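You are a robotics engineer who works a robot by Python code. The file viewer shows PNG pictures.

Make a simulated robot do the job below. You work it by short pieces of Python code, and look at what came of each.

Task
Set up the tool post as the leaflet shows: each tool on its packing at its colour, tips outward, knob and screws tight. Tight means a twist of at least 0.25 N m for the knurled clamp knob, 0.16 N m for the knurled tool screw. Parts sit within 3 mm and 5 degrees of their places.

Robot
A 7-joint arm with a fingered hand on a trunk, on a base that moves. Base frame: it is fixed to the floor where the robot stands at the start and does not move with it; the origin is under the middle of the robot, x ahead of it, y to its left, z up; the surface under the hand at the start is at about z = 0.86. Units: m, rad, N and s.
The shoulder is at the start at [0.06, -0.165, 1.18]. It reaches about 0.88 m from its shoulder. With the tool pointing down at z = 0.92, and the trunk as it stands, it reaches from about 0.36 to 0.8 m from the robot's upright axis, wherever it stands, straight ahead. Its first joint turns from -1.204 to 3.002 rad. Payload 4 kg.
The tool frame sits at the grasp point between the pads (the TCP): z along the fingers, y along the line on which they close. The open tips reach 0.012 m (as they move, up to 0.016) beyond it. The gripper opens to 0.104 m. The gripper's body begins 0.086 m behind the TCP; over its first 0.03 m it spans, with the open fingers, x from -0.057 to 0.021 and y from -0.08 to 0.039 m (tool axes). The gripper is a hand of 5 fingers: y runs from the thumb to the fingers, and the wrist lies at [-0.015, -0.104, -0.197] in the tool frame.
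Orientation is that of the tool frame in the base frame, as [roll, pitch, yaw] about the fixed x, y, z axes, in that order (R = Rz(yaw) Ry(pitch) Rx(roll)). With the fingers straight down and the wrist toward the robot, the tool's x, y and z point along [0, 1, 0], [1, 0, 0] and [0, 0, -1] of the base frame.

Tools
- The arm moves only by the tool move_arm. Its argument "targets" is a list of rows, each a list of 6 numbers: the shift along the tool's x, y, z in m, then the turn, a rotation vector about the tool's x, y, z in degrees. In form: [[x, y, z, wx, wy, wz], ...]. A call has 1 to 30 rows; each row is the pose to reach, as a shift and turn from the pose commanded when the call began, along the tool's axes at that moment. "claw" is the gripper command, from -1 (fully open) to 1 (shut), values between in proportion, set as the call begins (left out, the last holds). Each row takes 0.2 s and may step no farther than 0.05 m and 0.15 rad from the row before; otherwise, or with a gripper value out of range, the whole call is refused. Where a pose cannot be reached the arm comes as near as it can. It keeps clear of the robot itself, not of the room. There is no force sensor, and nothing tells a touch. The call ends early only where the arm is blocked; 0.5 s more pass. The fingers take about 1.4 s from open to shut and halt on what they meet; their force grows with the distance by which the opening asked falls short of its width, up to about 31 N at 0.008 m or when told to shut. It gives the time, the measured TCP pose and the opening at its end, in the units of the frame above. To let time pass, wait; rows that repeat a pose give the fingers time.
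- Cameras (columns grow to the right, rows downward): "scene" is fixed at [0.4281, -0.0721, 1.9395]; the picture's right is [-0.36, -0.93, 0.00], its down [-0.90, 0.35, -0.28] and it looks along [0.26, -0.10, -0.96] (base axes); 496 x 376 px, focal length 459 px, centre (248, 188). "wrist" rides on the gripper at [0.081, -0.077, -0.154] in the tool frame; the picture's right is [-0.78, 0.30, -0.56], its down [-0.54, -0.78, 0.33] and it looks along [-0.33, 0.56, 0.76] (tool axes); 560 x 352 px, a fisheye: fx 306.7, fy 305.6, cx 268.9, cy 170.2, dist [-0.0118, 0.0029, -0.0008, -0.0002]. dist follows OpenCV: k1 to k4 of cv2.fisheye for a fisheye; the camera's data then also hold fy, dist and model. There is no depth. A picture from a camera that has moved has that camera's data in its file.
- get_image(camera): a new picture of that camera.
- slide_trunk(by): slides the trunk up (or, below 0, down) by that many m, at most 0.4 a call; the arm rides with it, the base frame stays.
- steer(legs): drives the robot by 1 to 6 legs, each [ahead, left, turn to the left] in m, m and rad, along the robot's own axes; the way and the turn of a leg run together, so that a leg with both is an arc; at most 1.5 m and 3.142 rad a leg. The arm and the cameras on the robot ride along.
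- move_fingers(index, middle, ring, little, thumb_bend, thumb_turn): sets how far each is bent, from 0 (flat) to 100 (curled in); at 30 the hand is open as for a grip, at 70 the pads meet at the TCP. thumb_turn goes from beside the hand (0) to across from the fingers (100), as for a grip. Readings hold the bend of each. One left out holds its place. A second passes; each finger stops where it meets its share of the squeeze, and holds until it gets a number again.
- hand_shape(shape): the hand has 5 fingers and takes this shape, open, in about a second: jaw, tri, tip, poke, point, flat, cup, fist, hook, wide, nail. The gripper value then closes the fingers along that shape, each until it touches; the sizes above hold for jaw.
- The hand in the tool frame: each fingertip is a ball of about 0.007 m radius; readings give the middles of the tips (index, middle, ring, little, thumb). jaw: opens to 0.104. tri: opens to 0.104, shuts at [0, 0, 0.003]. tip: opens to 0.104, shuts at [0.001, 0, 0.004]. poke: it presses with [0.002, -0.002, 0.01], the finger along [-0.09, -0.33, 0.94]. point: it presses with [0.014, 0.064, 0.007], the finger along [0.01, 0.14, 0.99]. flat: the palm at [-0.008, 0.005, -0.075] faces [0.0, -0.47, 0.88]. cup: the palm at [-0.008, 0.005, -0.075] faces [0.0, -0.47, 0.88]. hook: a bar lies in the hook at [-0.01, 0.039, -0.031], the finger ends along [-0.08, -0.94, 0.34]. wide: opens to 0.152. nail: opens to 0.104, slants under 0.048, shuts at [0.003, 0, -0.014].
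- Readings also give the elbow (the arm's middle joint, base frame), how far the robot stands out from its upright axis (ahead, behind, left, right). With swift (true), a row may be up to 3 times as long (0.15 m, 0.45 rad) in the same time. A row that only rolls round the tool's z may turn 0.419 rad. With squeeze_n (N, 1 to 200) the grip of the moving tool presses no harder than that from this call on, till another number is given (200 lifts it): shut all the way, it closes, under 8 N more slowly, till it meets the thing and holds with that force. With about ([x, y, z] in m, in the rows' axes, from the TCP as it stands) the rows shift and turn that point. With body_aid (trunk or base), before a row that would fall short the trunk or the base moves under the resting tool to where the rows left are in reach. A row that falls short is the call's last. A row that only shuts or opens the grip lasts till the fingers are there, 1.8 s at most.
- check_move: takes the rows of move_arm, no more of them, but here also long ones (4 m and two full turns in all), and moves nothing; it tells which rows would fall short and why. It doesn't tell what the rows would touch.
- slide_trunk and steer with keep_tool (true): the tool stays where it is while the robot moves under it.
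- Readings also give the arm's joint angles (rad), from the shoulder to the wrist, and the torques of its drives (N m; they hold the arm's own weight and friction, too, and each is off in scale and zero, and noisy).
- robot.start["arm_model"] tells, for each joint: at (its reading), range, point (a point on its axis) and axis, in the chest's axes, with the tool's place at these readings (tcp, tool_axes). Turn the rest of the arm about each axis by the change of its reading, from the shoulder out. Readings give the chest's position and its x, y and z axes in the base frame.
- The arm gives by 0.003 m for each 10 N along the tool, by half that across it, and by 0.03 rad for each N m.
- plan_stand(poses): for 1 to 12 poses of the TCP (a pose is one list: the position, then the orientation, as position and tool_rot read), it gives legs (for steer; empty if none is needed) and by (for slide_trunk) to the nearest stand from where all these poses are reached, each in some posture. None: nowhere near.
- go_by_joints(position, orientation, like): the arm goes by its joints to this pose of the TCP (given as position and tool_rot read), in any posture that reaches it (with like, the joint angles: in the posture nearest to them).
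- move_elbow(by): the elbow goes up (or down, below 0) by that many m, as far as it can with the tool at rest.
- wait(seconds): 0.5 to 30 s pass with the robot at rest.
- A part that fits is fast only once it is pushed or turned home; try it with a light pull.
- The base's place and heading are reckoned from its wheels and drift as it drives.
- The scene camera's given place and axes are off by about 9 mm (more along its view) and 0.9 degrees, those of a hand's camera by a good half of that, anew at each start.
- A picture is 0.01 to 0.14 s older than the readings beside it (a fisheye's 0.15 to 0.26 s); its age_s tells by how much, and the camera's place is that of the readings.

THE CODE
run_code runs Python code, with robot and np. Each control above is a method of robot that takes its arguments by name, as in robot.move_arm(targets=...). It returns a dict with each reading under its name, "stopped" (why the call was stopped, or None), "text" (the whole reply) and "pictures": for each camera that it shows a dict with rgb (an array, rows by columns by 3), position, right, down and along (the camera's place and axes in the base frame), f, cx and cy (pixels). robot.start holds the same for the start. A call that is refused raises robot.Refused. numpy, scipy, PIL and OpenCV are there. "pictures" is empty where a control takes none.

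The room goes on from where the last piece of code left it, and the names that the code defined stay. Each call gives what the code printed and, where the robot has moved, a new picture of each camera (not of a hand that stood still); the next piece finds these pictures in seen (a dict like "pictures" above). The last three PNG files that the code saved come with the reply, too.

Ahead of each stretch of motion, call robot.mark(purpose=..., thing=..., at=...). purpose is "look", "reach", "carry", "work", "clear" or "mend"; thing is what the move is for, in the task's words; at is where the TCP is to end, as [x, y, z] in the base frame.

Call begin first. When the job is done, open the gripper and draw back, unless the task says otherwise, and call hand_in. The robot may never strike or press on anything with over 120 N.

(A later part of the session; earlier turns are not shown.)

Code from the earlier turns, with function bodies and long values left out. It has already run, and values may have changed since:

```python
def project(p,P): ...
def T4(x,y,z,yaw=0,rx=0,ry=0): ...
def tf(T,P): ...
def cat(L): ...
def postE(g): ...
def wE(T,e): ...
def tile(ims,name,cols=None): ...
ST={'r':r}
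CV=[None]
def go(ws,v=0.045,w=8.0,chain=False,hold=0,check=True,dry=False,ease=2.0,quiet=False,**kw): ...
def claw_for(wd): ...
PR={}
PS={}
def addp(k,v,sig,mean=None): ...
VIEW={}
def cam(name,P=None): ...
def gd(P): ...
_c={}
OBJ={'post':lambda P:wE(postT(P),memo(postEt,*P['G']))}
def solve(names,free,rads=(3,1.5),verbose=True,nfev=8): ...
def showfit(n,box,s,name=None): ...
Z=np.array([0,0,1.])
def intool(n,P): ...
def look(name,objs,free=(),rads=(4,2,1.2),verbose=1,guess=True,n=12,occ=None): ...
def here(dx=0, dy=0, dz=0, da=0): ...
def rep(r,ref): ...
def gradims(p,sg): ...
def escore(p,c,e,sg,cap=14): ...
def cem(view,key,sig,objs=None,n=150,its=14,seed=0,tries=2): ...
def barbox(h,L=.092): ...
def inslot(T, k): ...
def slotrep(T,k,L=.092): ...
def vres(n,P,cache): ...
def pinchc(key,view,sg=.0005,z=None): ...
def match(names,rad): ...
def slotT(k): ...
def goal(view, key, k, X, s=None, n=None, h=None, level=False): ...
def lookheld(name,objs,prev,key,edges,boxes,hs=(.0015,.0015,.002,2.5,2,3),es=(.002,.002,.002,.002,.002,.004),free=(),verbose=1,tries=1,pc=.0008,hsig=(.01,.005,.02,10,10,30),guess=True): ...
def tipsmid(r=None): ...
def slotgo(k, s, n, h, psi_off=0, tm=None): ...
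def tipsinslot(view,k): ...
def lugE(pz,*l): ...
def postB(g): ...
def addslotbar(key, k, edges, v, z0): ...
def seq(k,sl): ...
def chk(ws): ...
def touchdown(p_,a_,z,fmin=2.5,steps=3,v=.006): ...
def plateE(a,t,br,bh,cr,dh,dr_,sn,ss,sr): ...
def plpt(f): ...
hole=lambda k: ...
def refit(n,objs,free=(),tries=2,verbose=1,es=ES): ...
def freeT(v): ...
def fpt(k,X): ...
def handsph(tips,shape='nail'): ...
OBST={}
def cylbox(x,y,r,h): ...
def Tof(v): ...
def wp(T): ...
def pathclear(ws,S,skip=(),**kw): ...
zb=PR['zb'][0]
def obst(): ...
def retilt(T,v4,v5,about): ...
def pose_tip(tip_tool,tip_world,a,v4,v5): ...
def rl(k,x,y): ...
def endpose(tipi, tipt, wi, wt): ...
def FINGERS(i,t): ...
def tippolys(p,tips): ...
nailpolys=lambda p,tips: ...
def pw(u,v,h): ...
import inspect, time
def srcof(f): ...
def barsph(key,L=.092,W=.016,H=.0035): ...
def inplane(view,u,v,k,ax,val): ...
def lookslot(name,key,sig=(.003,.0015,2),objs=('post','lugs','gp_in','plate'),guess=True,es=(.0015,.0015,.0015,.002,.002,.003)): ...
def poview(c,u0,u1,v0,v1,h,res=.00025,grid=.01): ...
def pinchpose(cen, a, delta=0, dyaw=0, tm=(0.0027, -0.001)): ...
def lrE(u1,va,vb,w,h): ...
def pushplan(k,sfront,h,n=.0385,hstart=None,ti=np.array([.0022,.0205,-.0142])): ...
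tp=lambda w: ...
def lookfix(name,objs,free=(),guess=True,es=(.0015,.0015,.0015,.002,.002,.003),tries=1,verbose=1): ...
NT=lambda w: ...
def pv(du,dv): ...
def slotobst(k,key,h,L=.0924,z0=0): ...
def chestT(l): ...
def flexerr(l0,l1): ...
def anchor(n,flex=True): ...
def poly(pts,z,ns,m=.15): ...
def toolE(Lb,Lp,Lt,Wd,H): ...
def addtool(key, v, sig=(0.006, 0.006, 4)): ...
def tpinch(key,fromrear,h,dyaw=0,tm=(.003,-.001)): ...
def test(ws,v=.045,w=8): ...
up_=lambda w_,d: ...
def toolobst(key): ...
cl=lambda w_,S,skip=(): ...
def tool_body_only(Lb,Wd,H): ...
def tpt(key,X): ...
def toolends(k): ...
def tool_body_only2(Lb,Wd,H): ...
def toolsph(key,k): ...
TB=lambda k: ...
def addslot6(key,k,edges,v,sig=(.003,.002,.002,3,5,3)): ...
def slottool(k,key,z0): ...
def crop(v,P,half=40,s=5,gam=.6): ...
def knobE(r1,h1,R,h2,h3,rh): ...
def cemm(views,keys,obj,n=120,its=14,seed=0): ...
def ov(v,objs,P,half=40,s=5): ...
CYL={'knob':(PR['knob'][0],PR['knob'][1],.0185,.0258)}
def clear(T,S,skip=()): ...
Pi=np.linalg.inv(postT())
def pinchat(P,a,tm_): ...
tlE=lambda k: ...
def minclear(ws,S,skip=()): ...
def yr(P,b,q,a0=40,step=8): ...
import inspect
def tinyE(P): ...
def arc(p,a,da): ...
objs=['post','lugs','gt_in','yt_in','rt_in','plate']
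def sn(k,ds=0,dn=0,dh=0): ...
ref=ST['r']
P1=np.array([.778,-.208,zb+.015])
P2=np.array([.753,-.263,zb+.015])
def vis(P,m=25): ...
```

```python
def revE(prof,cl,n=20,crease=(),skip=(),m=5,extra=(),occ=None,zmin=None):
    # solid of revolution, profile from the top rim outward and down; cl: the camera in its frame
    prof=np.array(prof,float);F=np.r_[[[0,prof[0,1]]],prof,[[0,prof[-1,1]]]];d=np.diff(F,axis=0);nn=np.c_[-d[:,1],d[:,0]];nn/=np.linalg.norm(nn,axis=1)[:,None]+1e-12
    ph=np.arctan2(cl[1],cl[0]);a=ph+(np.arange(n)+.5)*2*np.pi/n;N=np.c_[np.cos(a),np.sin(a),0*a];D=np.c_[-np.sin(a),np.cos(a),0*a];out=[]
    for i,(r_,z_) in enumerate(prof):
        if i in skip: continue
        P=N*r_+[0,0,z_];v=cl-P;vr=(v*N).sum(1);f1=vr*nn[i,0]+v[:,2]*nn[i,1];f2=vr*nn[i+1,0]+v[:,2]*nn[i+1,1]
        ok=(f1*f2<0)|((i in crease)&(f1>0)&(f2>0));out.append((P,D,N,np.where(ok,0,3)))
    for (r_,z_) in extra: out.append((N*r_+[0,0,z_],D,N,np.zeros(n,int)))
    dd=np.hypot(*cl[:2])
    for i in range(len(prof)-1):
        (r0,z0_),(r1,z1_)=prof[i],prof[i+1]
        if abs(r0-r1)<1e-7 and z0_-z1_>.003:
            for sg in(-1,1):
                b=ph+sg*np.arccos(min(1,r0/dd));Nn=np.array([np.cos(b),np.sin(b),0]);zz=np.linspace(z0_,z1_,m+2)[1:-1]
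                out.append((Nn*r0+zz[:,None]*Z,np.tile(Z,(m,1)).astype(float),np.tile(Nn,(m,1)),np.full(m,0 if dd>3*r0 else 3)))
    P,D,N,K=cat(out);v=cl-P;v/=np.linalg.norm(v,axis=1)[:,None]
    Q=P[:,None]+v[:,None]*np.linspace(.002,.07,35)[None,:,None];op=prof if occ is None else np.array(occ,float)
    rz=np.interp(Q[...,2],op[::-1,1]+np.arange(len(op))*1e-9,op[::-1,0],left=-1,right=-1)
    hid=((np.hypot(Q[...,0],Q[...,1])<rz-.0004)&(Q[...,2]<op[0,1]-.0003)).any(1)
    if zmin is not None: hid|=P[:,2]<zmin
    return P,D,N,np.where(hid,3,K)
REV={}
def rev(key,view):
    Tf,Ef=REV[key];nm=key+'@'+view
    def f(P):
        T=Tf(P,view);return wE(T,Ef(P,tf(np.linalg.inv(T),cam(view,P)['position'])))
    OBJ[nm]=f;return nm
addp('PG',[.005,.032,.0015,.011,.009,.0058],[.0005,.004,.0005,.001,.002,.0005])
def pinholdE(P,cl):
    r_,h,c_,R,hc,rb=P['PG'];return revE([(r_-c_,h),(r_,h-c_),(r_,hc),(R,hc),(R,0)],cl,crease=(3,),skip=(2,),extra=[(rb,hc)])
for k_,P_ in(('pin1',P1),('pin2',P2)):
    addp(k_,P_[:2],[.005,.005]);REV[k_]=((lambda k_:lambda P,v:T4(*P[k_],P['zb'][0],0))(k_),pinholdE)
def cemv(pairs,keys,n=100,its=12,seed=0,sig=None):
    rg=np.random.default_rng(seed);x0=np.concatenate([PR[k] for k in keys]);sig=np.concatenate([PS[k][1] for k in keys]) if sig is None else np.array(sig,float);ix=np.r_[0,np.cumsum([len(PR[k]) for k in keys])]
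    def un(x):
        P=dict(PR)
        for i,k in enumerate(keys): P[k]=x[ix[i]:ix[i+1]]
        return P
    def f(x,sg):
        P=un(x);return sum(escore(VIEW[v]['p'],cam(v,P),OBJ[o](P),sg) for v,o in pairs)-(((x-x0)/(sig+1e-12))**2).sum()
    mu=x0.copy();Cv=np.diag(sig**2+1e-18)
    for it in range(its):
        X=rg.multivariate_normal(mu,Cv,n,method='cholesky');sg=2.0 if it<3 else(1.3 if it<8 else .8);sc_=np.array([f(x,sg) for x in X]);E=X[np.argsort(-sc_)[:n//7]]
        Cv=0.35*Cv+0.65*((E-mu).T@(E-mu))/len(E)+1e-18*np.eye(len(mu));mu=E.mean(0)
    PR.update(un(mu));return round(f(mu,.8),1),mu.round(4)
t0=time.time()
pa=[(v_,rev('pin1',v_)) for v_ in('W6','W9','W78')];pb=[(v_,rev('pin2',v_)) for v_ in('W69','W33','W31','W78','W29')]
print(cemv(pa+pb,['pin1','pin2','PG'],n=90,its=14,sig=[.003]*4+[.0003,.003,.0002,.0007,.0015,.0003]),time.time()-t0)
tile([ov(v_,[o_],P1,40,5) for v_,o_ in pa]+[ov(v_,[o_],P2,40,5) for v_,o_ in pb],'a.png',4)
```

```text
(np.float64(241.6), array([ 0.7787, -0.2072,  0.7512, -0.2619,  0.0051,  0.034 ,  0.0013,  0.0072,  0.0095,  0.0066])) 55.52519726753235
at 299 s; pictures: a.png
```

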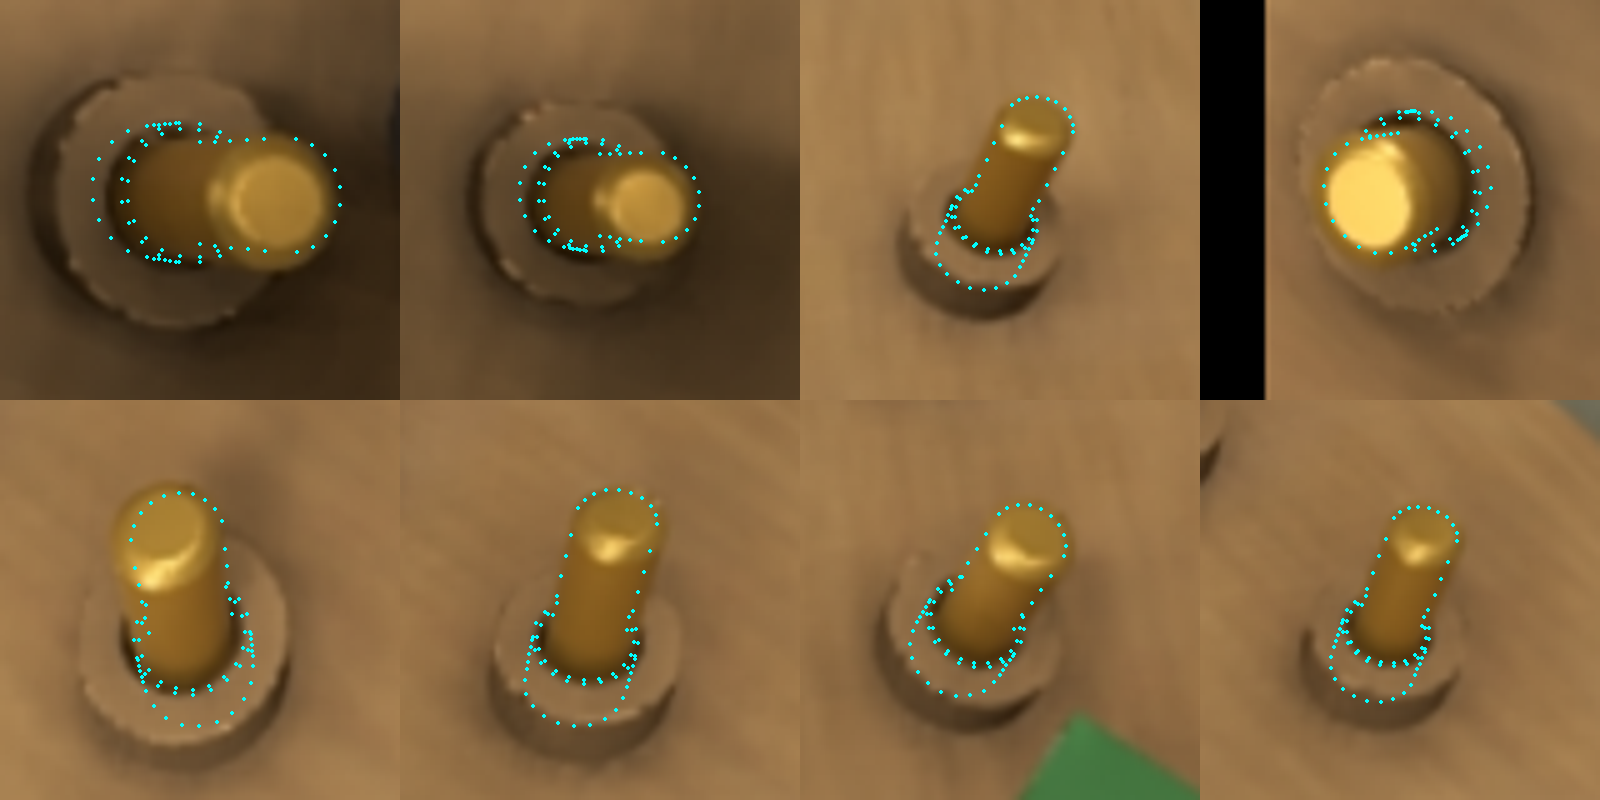

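```python
addp('PG',[.006,.034,.0015,.013,.0095,.007],[.0005,.003,.0005,.001,.002,.0005])
PS['pin1']=(PR['pin1'].copy(),np.array([.003,.003]));PS['pin2']=(PR['pin2'].copy(),np.array([.003,.003]))
bak={v_:(VIEW[v_]['objs'],VIEW[v_]['M'],VIEW[v_].get('extra',[]),VIEW[v_]['pts'],PR['e_'+v_].copy(),PS['e_'+v_]) for v_,o_ in pa+pb}
for v_,o_ in pa+pb: VIEW[v_].update(objs=[o_],M={},extra=[],pts=[]);PS['e_'+v_]=(PR['e_'+v_].copy(),np.array([.0007]*3+[.001]*3))
solve([v_ for v_,o_ in pa+pb],['pin1','pin2','PG'],(2.5,2,1.5,1.2))
tile([ov(v_,[o_],P1,40,5) for v_,o_ in pa]+[ov(v_,[o_],P2,40,5) for v_,o_ in pb],'a.png',4)
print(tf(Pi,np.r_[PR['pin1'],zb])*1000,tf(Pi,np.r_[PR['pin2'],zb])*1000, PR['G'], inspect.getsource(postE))
```

```text
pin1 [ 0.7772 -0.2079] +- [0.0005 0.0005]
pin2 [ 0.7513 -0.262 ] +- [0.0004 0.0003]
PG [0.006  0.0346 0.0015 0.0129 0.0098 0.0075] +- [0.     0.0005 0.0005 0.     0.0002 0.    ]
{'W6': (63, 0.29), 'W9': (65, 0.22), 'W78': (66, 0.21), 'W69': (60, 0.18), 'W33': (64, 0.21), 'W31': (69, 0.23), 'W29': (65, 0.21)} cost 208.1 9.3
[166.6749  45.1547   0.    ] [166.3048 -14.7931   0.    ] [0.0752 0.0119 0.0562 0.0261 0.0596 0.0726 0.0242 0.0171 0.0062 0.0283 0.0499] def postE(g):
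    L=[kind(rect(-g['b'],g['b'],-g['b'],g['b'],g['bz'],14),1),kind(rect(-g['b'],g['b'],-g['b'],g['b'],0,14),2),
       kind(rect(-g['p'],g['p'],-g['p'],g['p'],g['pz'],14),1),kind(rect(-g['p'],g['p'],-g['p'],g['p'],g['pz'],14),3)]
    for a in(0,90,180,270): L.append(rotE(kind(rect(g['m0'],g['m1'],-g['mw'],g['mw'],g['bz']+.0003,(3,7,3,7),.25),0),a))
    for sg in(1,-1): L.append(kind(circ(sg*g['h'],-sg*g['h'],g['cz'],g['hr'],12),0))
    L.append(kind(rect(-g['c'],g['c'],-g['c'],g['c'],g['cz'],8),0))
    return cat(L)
at 299 s; pictures: a.png
```

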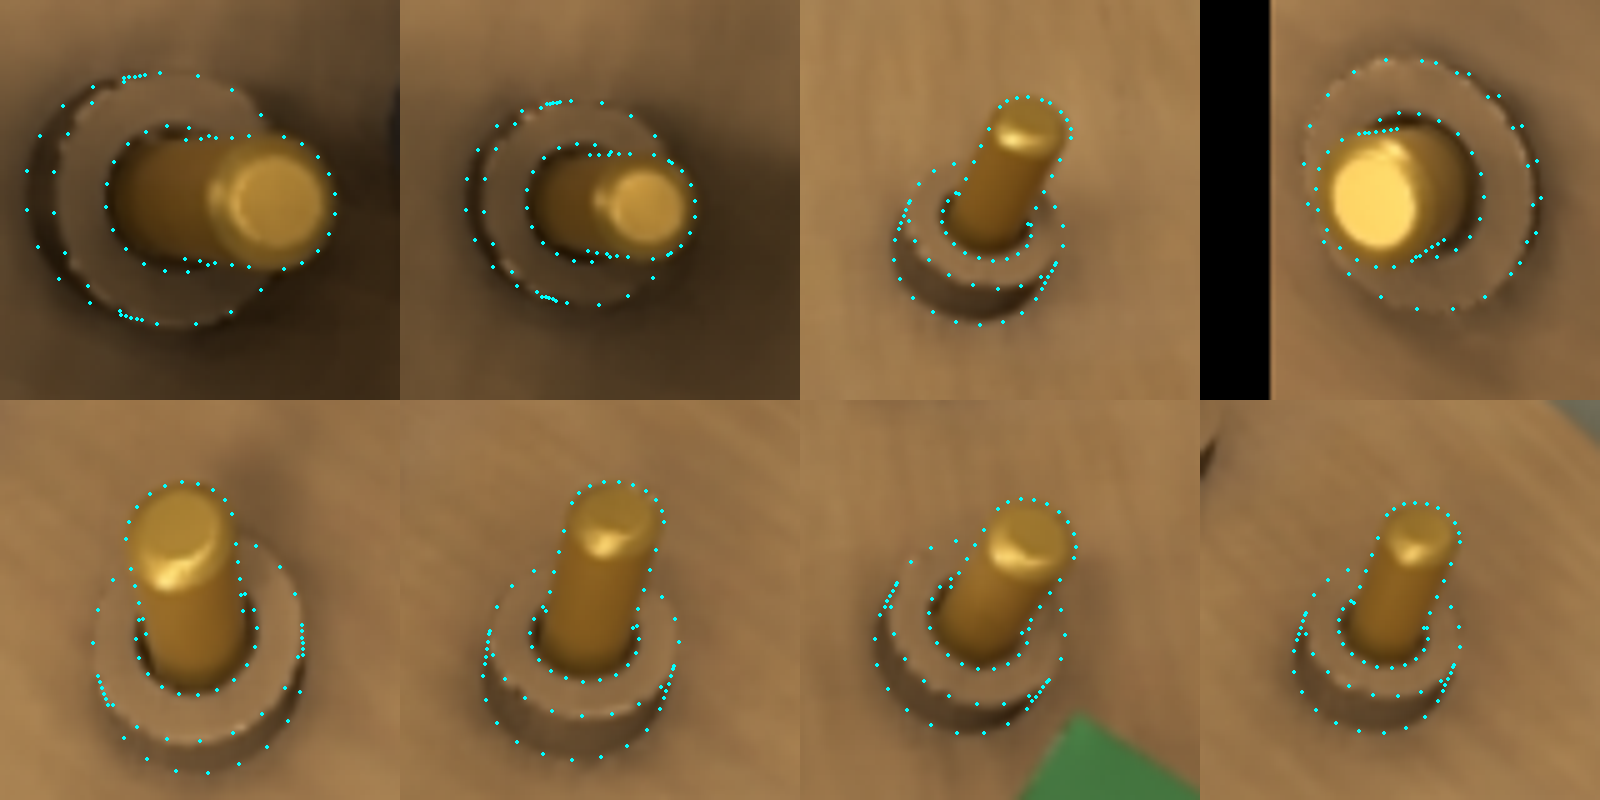

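```python
for v_,b_ in bak.items():
    VIEW[v_].update(objs=b_[0],M=b_[1],extra=b_[2],pts=b_[3]);PR['e_'+v_][:]=b_[4];PS['e_'+v_]=b_[5]
print(postB(gd(PR)))
OBST['bt']=slottool('b','bt_in',.0072)
OBST.pop('pin1');OBST.pop('pin2')
CYL['pin1']=(*PR['pin1'],.006,.0346);CYL['pin2']=(*PR['pin2'],.006,.0346);CYL['c1']=(*PR['pin1'],.013,.01);CYL['c2']=(*PR['pin2'],.013,.01)
TMN=np.array([.0027,-.0008,-.0145])
for nm,(u_,v_) in(('B',(-17.1,17.1)),('A',(17.1,-17.1))):
    for a in (range(130,210,10) if nm=='B' else range(-20,110,15)):
        g=pinchat(pw(u_,v_,50+9),a,TMN);c_=[clear(Tof(g),handsph(NT(w_)))[0] for w_ in(.010,.022)]
        print(nm,a,[(round(x[0]*1000,1),x[2]) for x in c_])
anchor('W120')
for a in(165,175,185):
    ws=[here(dz=.04),pinchat(np.r_[PR['pin1'],zb+.07],160,TMN),pinchat(np.r_[PR['pin1'],zb+.03],160,TMN),pinchat(np.r_[PR['pin1'],zb+.12],160,TMN),pinchat(pw(-17,17,120),a,TMN),pinchat(pw(-17,17,59),a,TMN)];test(ws)
```

```text
[(np.float64(-0.05616743724734972), np.float64(0.05616743724734972), np.float64(-0.05616743724734972), np.float64(0.05616743724734972), 0, np.float64(0.026063016663709252)), (np.float64(-0.028281255744407655), np.float64(0.028281255744407655), np.float64(-0.028281255744407655), np.float64(0.028281255744407655), 0, np.float64(0.04994756722285926)), (-0.007, 0.007, -0.007, 0.007, 0, 0.082), (np.float64(-0.05030489402580077), np.float64(-0.047351603395038355), np.float64(0.01127318205860955), np.float64(0.02752470213807791), 0, np.float64(0.03767108628729008)), (np.float64(-0.05030489402580077), np.float64(-0.047351603395038355), np.float64(-0.028253425030980984), np.float64(-0.014290255180326865), 0, np.float64(0.03767108628729008)), (np.float64(-0.044889843802123165), np.float64(-0.028), np.float64(0.022972010272422898), np.float64(0.028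), 0, np.float64(0.03767108628729008)), (np.float64(-0.027524702138077915), np.float64(-0.011273182058609554), np.float64(-0.05030489402580077), np.float64(-0.047351603395038355), 0, np.float64(0.03767108628729008)), (np.float64(0.01429025518032686), np.float64(0.028253425030980977), np.float64(-0.05030489402580077), np.float64(-0.047351603395038355), 0, np.float64(0.03767108628729008)), (np.float64(-0.028000000000000004), np.float64(-0.0229720102724229), np.float64(-0.044889843802123165), np.float64(-0.027999999999999997), 0, np.float64(0.03767108628729008)), (np.float64(0.047351603395038355), np.float64(0.05030489402580077), np.float64(-0.027524702138077915), np.float64(-0.011273182058609556), 0, np.float64(0.03767108628729008)), (np.float64(0.047351603395038355), np.float64(0.05030489402580077), np.float64(0.01429025518032686), np.float64(0.028253425030980977), 0, np.float64(0.03767108628729008)), (np.float64(0.027999999999999997), np.float64(0.044889843802123165), np.float64(-0.028000000000000004), np.float64(-0.022972010272422905), 0, np.float64(0.03767108628729008)), (np.float64(0.01127318205860956), np.float64(0.02752470213807792), np.float64(0.04735160339503835), np.float64(0.05030489402580077), 0, np.float64(0.03767108628729008)), (np.float64(-0.028253425030980973), np.float64(-0.014290255180326854), np.float64(0.047351603395038355), np.float64(0.050304894025800774), 0, np.float64(0.03767108628729008)), (np.float64(0.022972010272422908), np.float64(0.028000000000000008), np.float64(0.027999999999999994), np.float64(0.04488984380212316), 0, np.float64(0.03767108628729008))]
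B 130 [(np.float64(-8.2), 18), (np.float64(-7.3), 16)]
B 140 [(np.float64(-4.6), 18), (np.float64(-3.8), 17)]
B 150 [(np.float64(-0.0), 18), (np.float64(0.5), 16)]
B 160 [(np.float64(1.2), 15), (np.float64(1.2), 15)]
B 170 [(np.float64(1.2), 15), (np.float64(1.2), 15)]
B 180 [(np.float64(1.2), 15), (np.float64(1.2), 15)]
B 190 [(np.float64(1.2), 15), (np.float64(1.2), 15)]
B 200 [(np.float64(1.2), 15), (np.float64(1.4), 15)]
A -20 [(np.float64(1.2), 15), (np.float64(1.2), 15)]
A -5 [(np.float64(1.2), 15), (np.float64(1.2), 15)]
A 10 [(np.float64(1.2), 15), (np.float64(1.2), 15)]
A 25 [(np.float64(1.2), 15), (np.float64(1.7), 15)]
A 40 [(np.float64(1.2), 15), (np.float64(1.9), 0)]
A 55 [(np.float64(1.2), 15), (np.float64(1.9), 0)]
A 70 [(np.float64(0.1), 4), (np.float64(0.6), 2)]
A 85 [(np.float64(-6.6), 4), (np.float64(-6.0), 2)]
A 100 [(np.float64(-8.1), 6), (np.float64(-7.8), 3)]
15 would fall short: row 5, 6, 7, 8 (row 5: joint 6 at its end (1 is at the shoulder); short by 0.034 m and 0.035 rad; another posture of the arm reaches the last pose; with body_aid the robot looks for a place from which the rows are in reach)
fingertips at the last pose, as now bent (base frame): [[0.586, -0.152, 0.927], [0.603, -0.144, 0.973], [0.608, -0.129, 0.98], [0.613, -0.118, 0.985], [0.611, -0.158, 0.929]]
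15 would fall short: row 5, 6, 7, 8 (row 5: joint 6 at its end (1 is at the shoulder); short by 0.034 m and 0.035 rad; another posture of the arm reaches the last pose; with body_aid the robot looks for a place from which the rows are in reach)
fingertips at the last pose, as now bent (base frame): [[0.585, -0.154, 0.927], [0.601, -0.143, 0.973], [0.604, -0.127, 0.98], [0.607, -0.116, 0.985], [0.611, -0.156, 0.929]]
15 would fall short: row 5, 6, 7, 8 (row 5: joint 6 at its end (1 is at the shoulder); short by 0.034 m and 0.035 rad; another posture of the arm reaches the last pose; with body_aid the robot looks for a place from which the rows are in reach)
fingertips at the last pose, as now bent (base frame): [[0.586, -0.156, 0.927], [0.599, -0.143, 0.973], [0.599, -0.127, 0.98], [0.6, -0.115, 0.985], [0.611, -0.154, 0.929]]
at 299 s; pictures: scene, wrist
```

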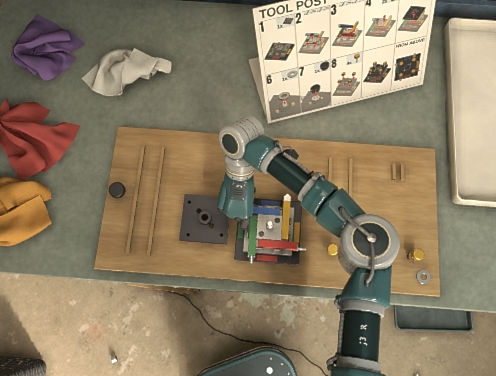

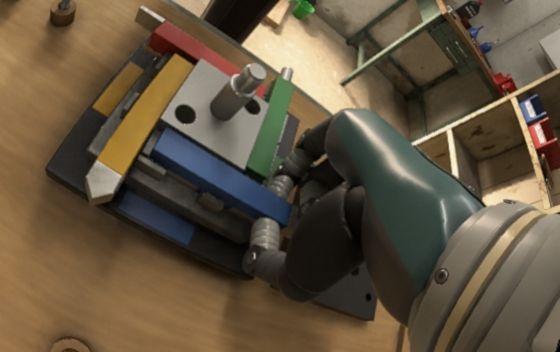

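```python
p0=CV[0][:3];a0=CV[0][3]
r=go([(p0+sn('b',-.3,-2,-2.2),a0+1)],v=.003);rep(r,ref)
robot.mark(purpose='clear',thing='blue tool',at=[float(x) for x in p0+Z*.035])
r=go([here(dz=.0004),here(dz=.03),(CV[0][:3]+Z*.042+pv(15,-5),a0-8)],v=[.0004,.015,.02],claw=claw_for(.024),squeeze_n=200)
PS['bt_in']=(PR['bt_in'].copy(),PS['bt_in'][1]);lookfix('W121',objs,verbose=0);VIEW['W121']['objs']=objs+['bt_in'];solve(['W121'],['bt_in'],(2,1.5,1.2))
showfit('W121',(60,0,330,270),5,'a.png')
```

```text
t 299.5 pose [0.6646, -0.1376, 0.8983, 153.4031, -0.034, -0.1146] w 0.0104 stopped None | err mm [-1.3  1.8  2.1] [ 0.18 -0.03 -0.11]
   q [1.429, 0.593, -1.611, 1.075, 2.042, -1.796, -2.185] tau [19.06, -1.07, 4.9, 1.63, 0.24, -0.25, -0.21] tips [0.0039, 0.01, -0.0153] [0.0041, -0.0136, -0.0156] chest z 1.1917
z 0.8983 cmd 0.8962 F [ 1.  -1.1  6.9] tips [0.0039, 0.01, -0.0153] [0.0041, -0.0136, -0.0156] w 0.0104
t 302.4 pose [0.6764, -0.1484, 0.9368, 144.4654, -0.3204, -0.1719] w 0.0249 stopped None | err mm [-0.9  1.9 -1.4] [ 0.24 -0.32 -0.17]
   q [1.47, 0.63, -1.559, 1.059, 2.086, -1.815, -2.059] tau [23.46, -1.09, 6.05, 2.16, 0.47, -0.46, -0.15] tips [0.0023, 0.0205, -0.0139] [0.0027, -0.0201, -0.0153] chest z 1.192
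Traceback (most recent call last):
  File "code37", line 20, in f
    P=dict(PR);P[key]=x;c=cam(view,P);return sum(escore(p,c,OBJ[o](P),sg) for o in objs)-1.0*(((x-x0)/(sig+1e-12))**2).sum()
                                             ~~~^^^^^^^^^^^^^^^^^^^^^^^^^^^^^^^^^^^^^^^^
  File "code37", line 20, in <genexpr>
    P=dict(PR);P[key]=x;c=cam(view,P);return sum(escore(p,c,OBJ[o](P),sg) for o in objs)-1.0*(((x-x0)/(sig+1e-12))**2).sum()
                                                            ~~~~~~^^^
  File "code52", line 12, in <lambda>
    OBJ['plate']=lambda P:wE(T4(*P['plate'][:2],P['zb'][0],P['plate'][2]),memo(plateE,*P['PG']))
                                                                          ~~~~^^^^^^^^^^^^^^^^^
  File "code20", line 39, in memo
    _c[k]=f(*a)
          ~^^^^
TypeError: plateE() missing 4 required positional arguments: 'dr_', 'sn', 'ss', and 'sr'
at 302 s; pictures: scene, wrist
```

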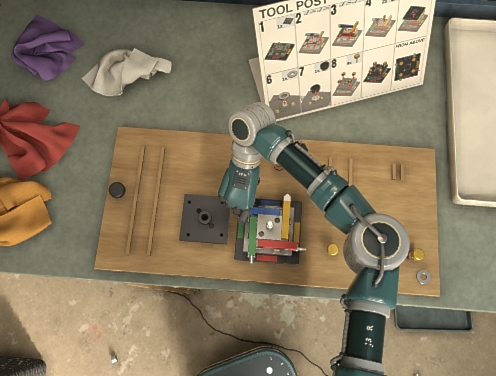

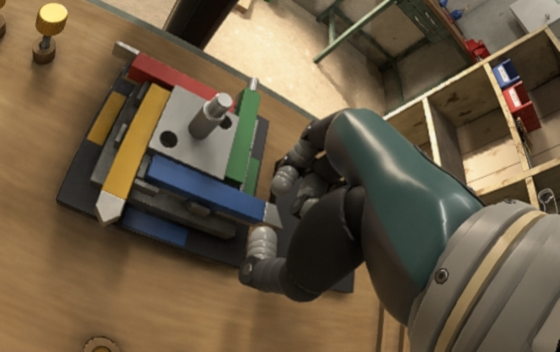

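```python
ks=[k for k in _c if k[0]=='plateE'];print(len(ks),np.round(ks[-1][1:],4))
addp('PNG',PR['PG'].copy(),[.0002,.001,.0003,.0003,.0005,.0003]);addp('PG',ks[-1][1:],.0003)
def pinholdE(P,cl):
    r_,h,c_,R,hc,rb=P['PNG'];return revE([(r_-c_,h),(r_,h-c_),(r_,hc),(R,hc),(R,0)],cl,crease=(3,),skip=(2,),extra=[(rb,hc)])
for k_ in('pin1','pin2'): REV[k_]=(REV[k_][0],pinholdE)
cem('W121','e_W121',(.0015,.0015,.0015,.002,.002,.003),objs,n=60,its=10,tries=1);VIEW['W121']['objs']=objs+['bt_in'];solve(['W121'],['bt_in'],(2,1.5,1.2))
showfit('W121',(40,20,330,270),5,'a.png')
```

```text
1 [0.0564 0.0117 0.0151 0.0257 0.0085 0.0172 0.0062 0.0366 0.0423 0.0042]
bt_in [0.0242 0.0363 0.3524] +- [0.0002 0.0001 0.1632]
e_W121 [-0.0005  0.0001 -0.0005  0.0037 -0.0006 -0.0006] +- [0.0001 0.0001 0.0001 0.0013 0.001  0.0008]
{'W121': (382, 0.34)} cost 233.7 4.0
at 302 s; pictures: a.png
```

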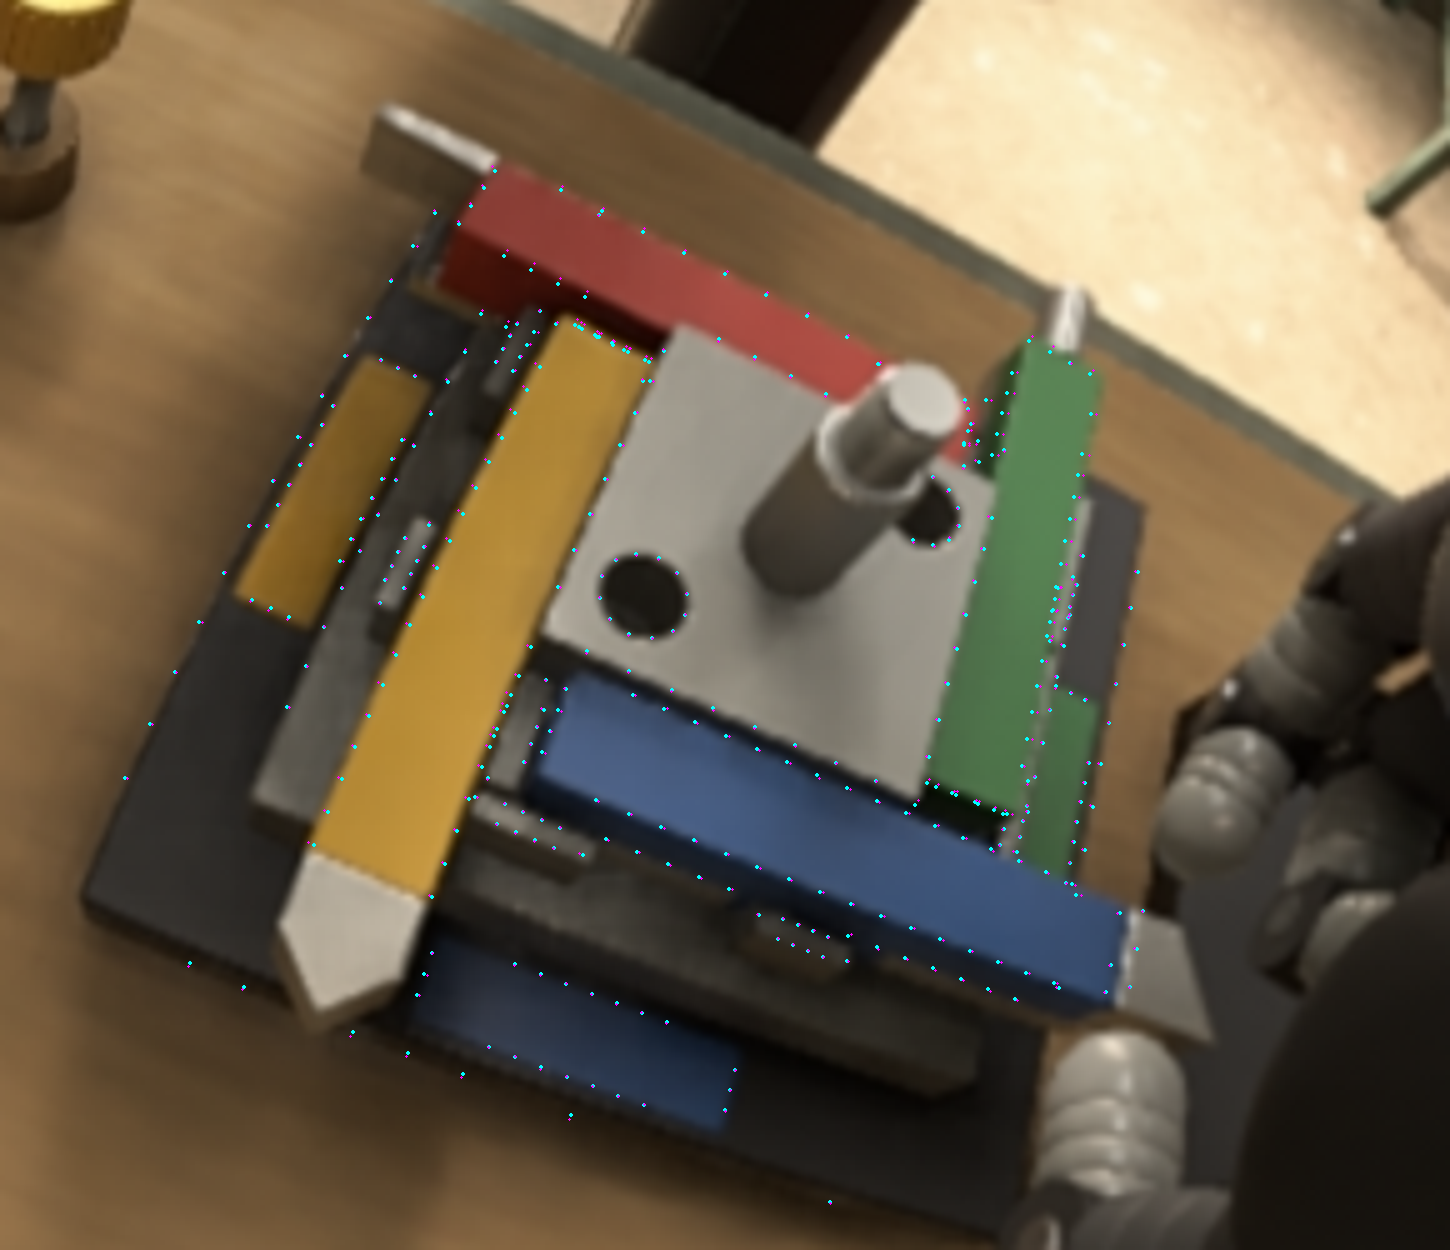

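```python
tile([ov(v_,['post'],pw(55,0,10),half=85,s=5) for v_ in('W69','W121')],'a.png')
tile([crop(v_,pw(55,0,10),half=85,s=5) for v_ in('W69','W121')],'b.png')
for v_ in('W68','W69','W70','W113','W116','W121'):
    if 'post' in VIEW[v_]['objs']: print(v_,PR['e_'+v_].round(4),np.median(np.abs(vres(v_,PR,{})))*.5)
```

```text
W68 [-0.0013 -0.0012 -0.0007  0.0004 -0.0015  0.    ] 0.2591384221492751
W69 [-0.0009  0.0002 -0.001   0.0023 -0.0005 -0.0009] 0.22537646146584617
W70 [-0.0006 -0.0004 -0.0004 -0.0011 -0.0005  0.0002] 0.2768351390717556
W113 [-0.0016 -0.0002 -0.0003  0.0131 -0.0041  0.0037] 0.3597280263911634
W116 [ 0.0008  0.     -0.0021 -0.0007  0.0025 -0.0012] 0.28899894490886513
W121 [-0.0005  0.0001 -0.0005  0.0037 -0.0006 -0.0006] 0.34158569035142156
at 302 s; pictures: a.png, b.png
```

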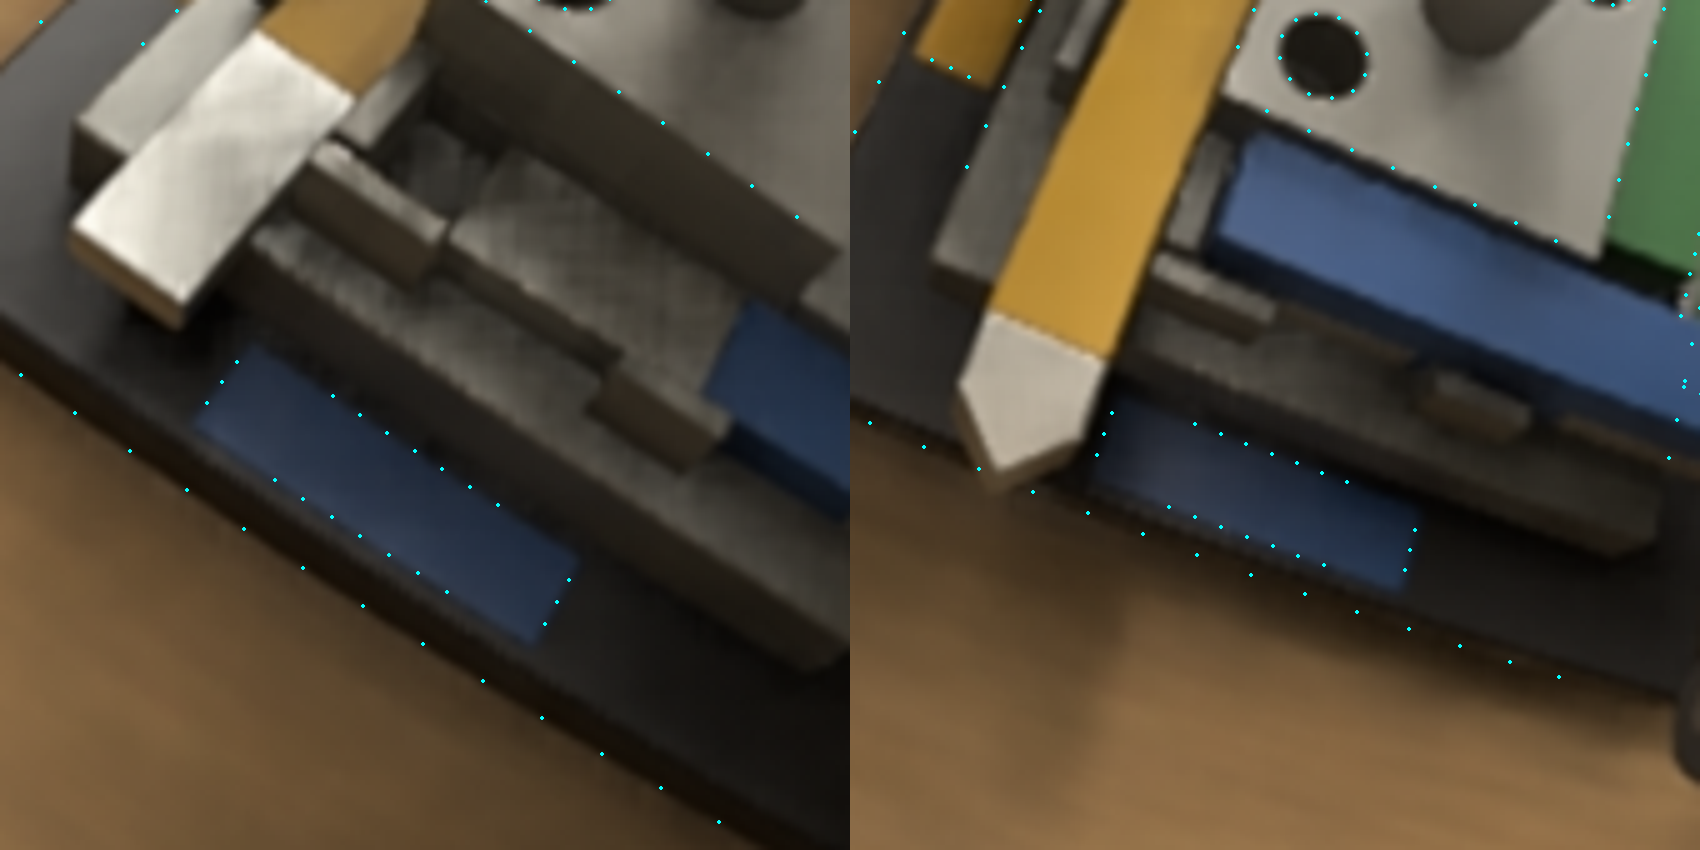

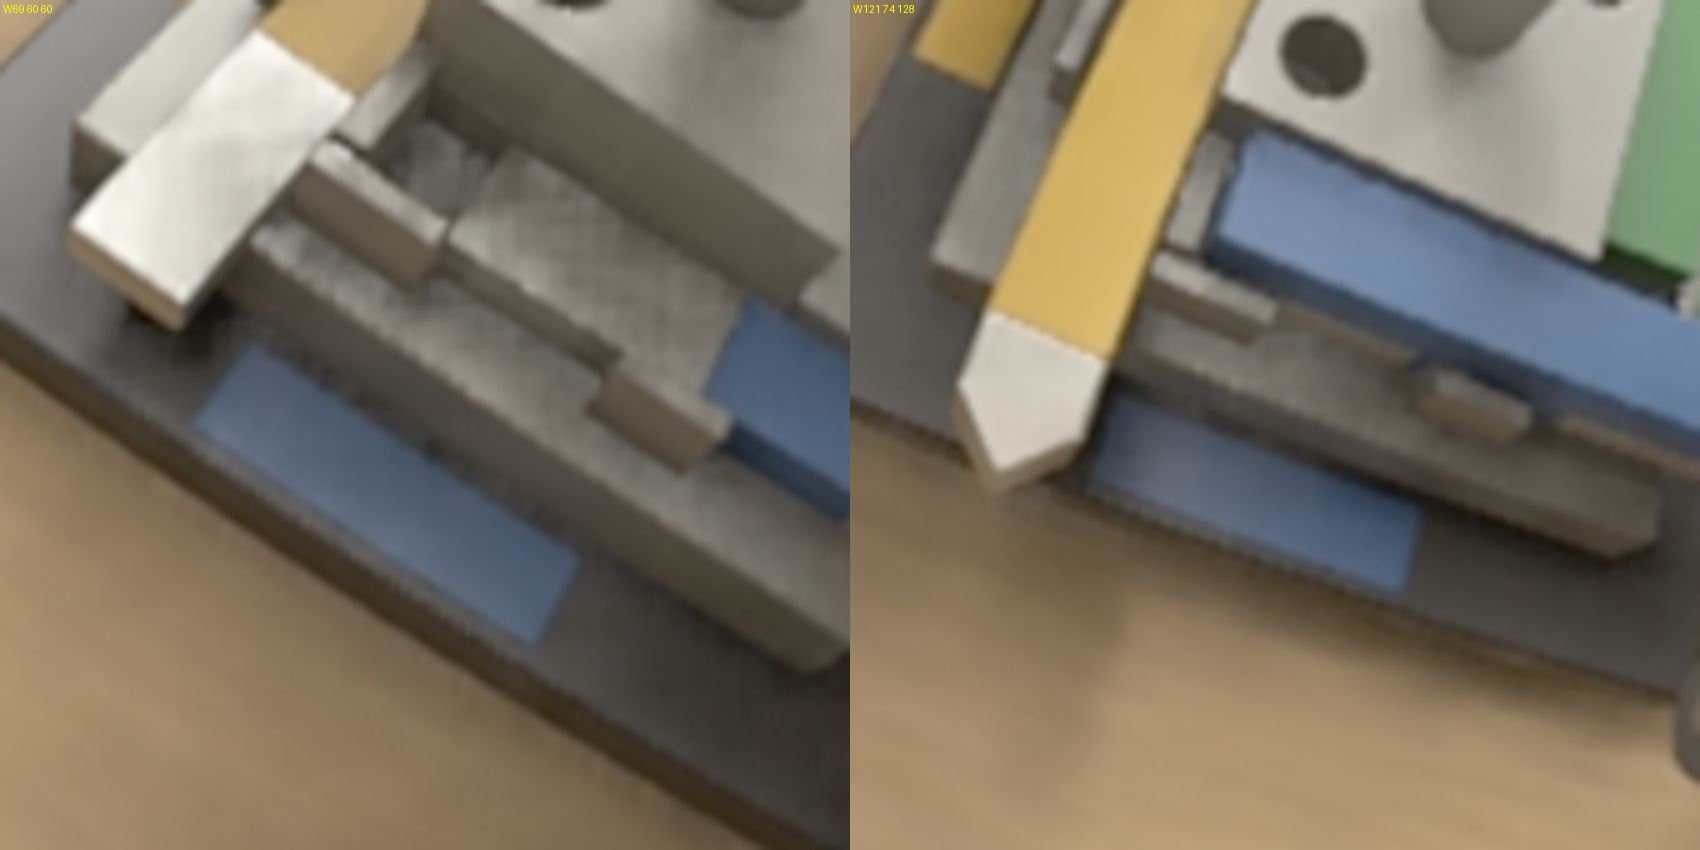

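```python
OBST['bt']=slottool('b','bt_in',.0072)
anchor('W121')
g=pinchat(np.r_[PR['pin1'],zb+.0295],95,TMN)
ws=[(np.array([.73,-.185,.935]),118),up_(g,.020)]
S=handsph(ST['r']['fingertips']);pathclear(ws+[g],S);test(ws+[g])
robot.mark(purpose='reach',thing='brass pin',at=[float(x) for x in g[0]])
r=go(ws,v=[.03,.02],w=7)
def lookrev(name,keys,es=(.002,.002,.0015,.002,.002,.003),others=(),free=(),guess=False,verbose=1):
    look(name,[],guess=guess);ob=[rev(k_,name) for k_ in keys]+list(others)
    cemv([(name,o_) for o_ in ob],['e_'+name],n=60,its=10,sig=es);VIEW[name]['objs']=ob;solve([name],list(free),(2,1.5,1.2),verbose=verbose);return ob
ob=lookrev('W122',['pin1'])
print('pin top in tool',intool('W122',np.r_[PR['pin1'],zb+.0346])*1000,tipsmid()*1000)
ov('W122',ob,np.r_[PR['pin1'],zb+.03],70,6).save('a.png')
```

```text
{'pin1': (np.float64(5.3), 0.97, 15), 'c1': (np.float64(13.3), 0.97, 15), 'pin2': (np.float64(17.8), 0.97, 19), 'board': (np.float64(21.9), 0.97, 0)}
9 every row is in reach
fingertips at the last pose, as now bent (base frame): [[0.774, -0.188, 0.899], [0.787, -0.211, 0.932], [0.803, -0.213, 0.94], [0.814, -0.214, 0.946], [0.776, -0.228, 0.9]]
t 305.1 pose [0.7784, -0.2056, 0.9063, 94.7319, 0.3204, -0.1146] w 0.0249 stopped None | err mm [-1.4  1.3  1.8] [-0.27  0.32 -0.11]
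   q [1.407, 0.552, -1.478, 0.562, 2.126, -1.529, -1.714] tau [25.3, 0.16, 4.55, 2.51, 0.58, -0.08, -0.13] tips [0.0023, 0.0205, -0.0139] [0.0027, -0.0201, -0.0153] chest z 1.1923
e_W122 [-0.0004 -0.0005 -0.0002  0.0004 -0.0002 -0.    ] +- [0.0003 0.0004 0.0008 0.002  0.002  0.002 ]
{'W122': (44, 0.21)} cost 18.4 0.3
pin top in tool [0.5324 0.3036 1.6029] [  2.5   0.2 -14.6]
at 305 s; pictures: scene, wrist, a.png
```

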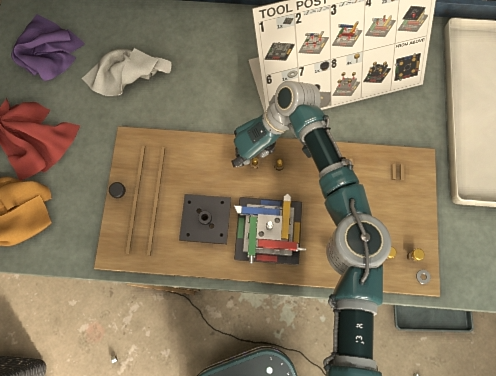

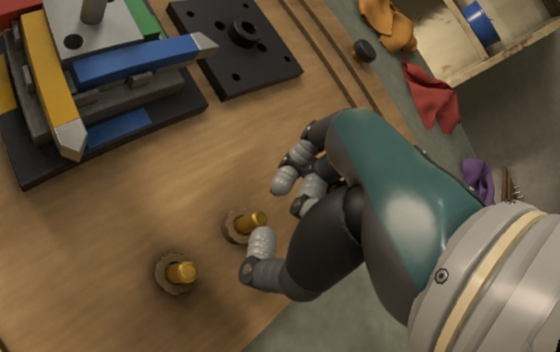

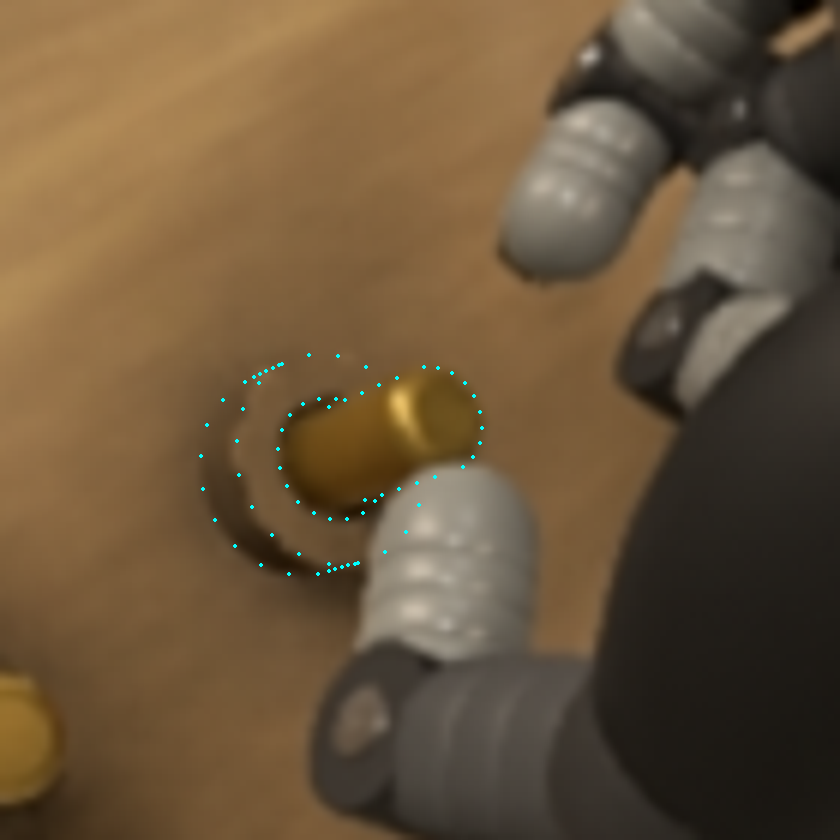

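```python
anchor('W122');ref=ST['r']
g=pinchat(np.r_[PR['pin1'],zb+.0293],95,TMN)
r=go([up_(g,.010),g],v=[.01,.007])
ob=lookrev('W123',['pin1','pin2'],guess=True,es=(.001,.001,.001,.002,.002,.002))
print('pin top in tool',intool('W123',np.r_[PR['pin1'],zb+.0346])*1000,tipsmid()*1000)
ov('W123',ob,np.r_[PR['pin1'],zb+.03],70,6).save('a.png')
```

```text
t 307.1 pose [0.7787, -0.2065, 0.8838, 94.8471, -0.0913, -0.3438] w 0.0249 stopped None | err mm [-1.1  0.4 -0.5] [-0.15 -0.09 -0.34]
   q [1.372, 0.513, -1.461, 0.485, 2.121, -1.524, -1.768] tau [24.47, 0.1, 4.35, 2.45, 0.6, -0.05, -0.1] tips [0.0023, 0.0205, -0.0139] [0.0027, -0.0201, -0.0153] chest z 1.1923
e_W123 [ 0.0034  0.0004 -0.0026 -0.0001  0.0005  0.004 ] +- [0.0001 0.0001 0.0003 0.0018 0.0019 0.0013]
{'W123': (97, 0.22)} cost 36.7 12.5
pin top in tool [  4.6587  -1.2434 -23.5547] [  2.5   0.2 -14.6]
at 307 s; pictures: scene, wrist, a.png
```

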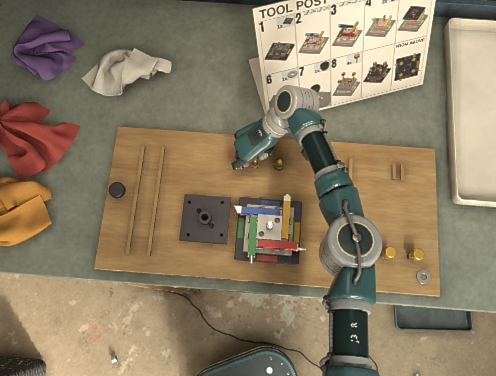

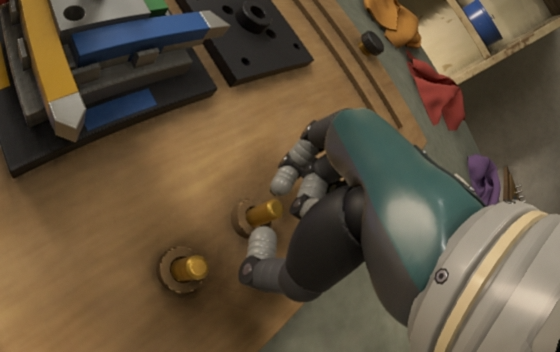

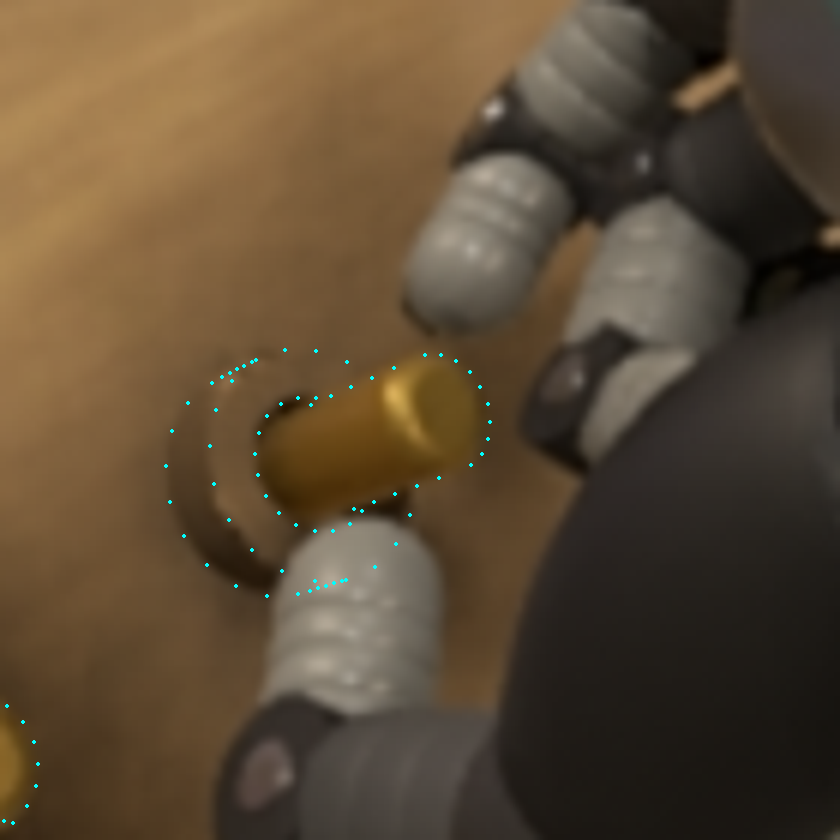

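```python
for v_ in('W122','W123'):
    PR['e_'+v_][:]=0;cem(v_,'e_'+v_,(.002,.002,.0015,.002,.002,.003),['post','plate','bt_in','yt_in',rev('pin1',v_),rev('pin2',v_)],n=50,its=10,tries=1)
    VIEW[v_]['objs']=['post','plate','bt_in','yt_in',rev('pin1',v_),rev('pin2',v_)];VIEW[v_]['M']={}
for k_ in('pin1','pin2'): PS[k_]=(PR[k_].copy(),np.array([.0015,.0015]))
solve(['W122','W123'],['pin1','pin2','PNG'],(2.5,1.5,1.2))
for v_ in('W122','W123'): print('pin top in tool',intool(v_,np.r_[PR['pin1'],zb+PR['PNG'][1]])*1000)
showfit('W123',(0,0,340,310),5,'a.png')
```

```text
pin1 [ 0.7773 -0.2073] +- [0.0001 0.0001]
pin2 [ 0.7515 -0.2622] +- [0.0001 0.0001]
PNG [0.006  0.0337 0.0016 0.0132 0.0097 0.0077] +- [0.0001 0.0004 0.0003 0.0001 0.0002 0.0001]
e_W122 [ 0.      0.0006 -0.002   0.0002 -0.0007 -0.0005] +- [0.0001 0.0001 0.0002 0.0007 0.0012 0.0006]
e_W123 [ 0.0028 -0.0002 -0.001  -0.0007  0.0011  0.0011] +- [0.0001 0.0001 0.0002 0.0008 0.0013 0.0006]
{'W122': (383, 0.23), 'W123': (327, 0.23)} cost 271.7 9.5
pin top in tool [ 0.8678 -0.1829  0.7431]
pin top in tool [  3.8479  -0.1226 -21.0506]
at 307 s; pictures: a.png
```

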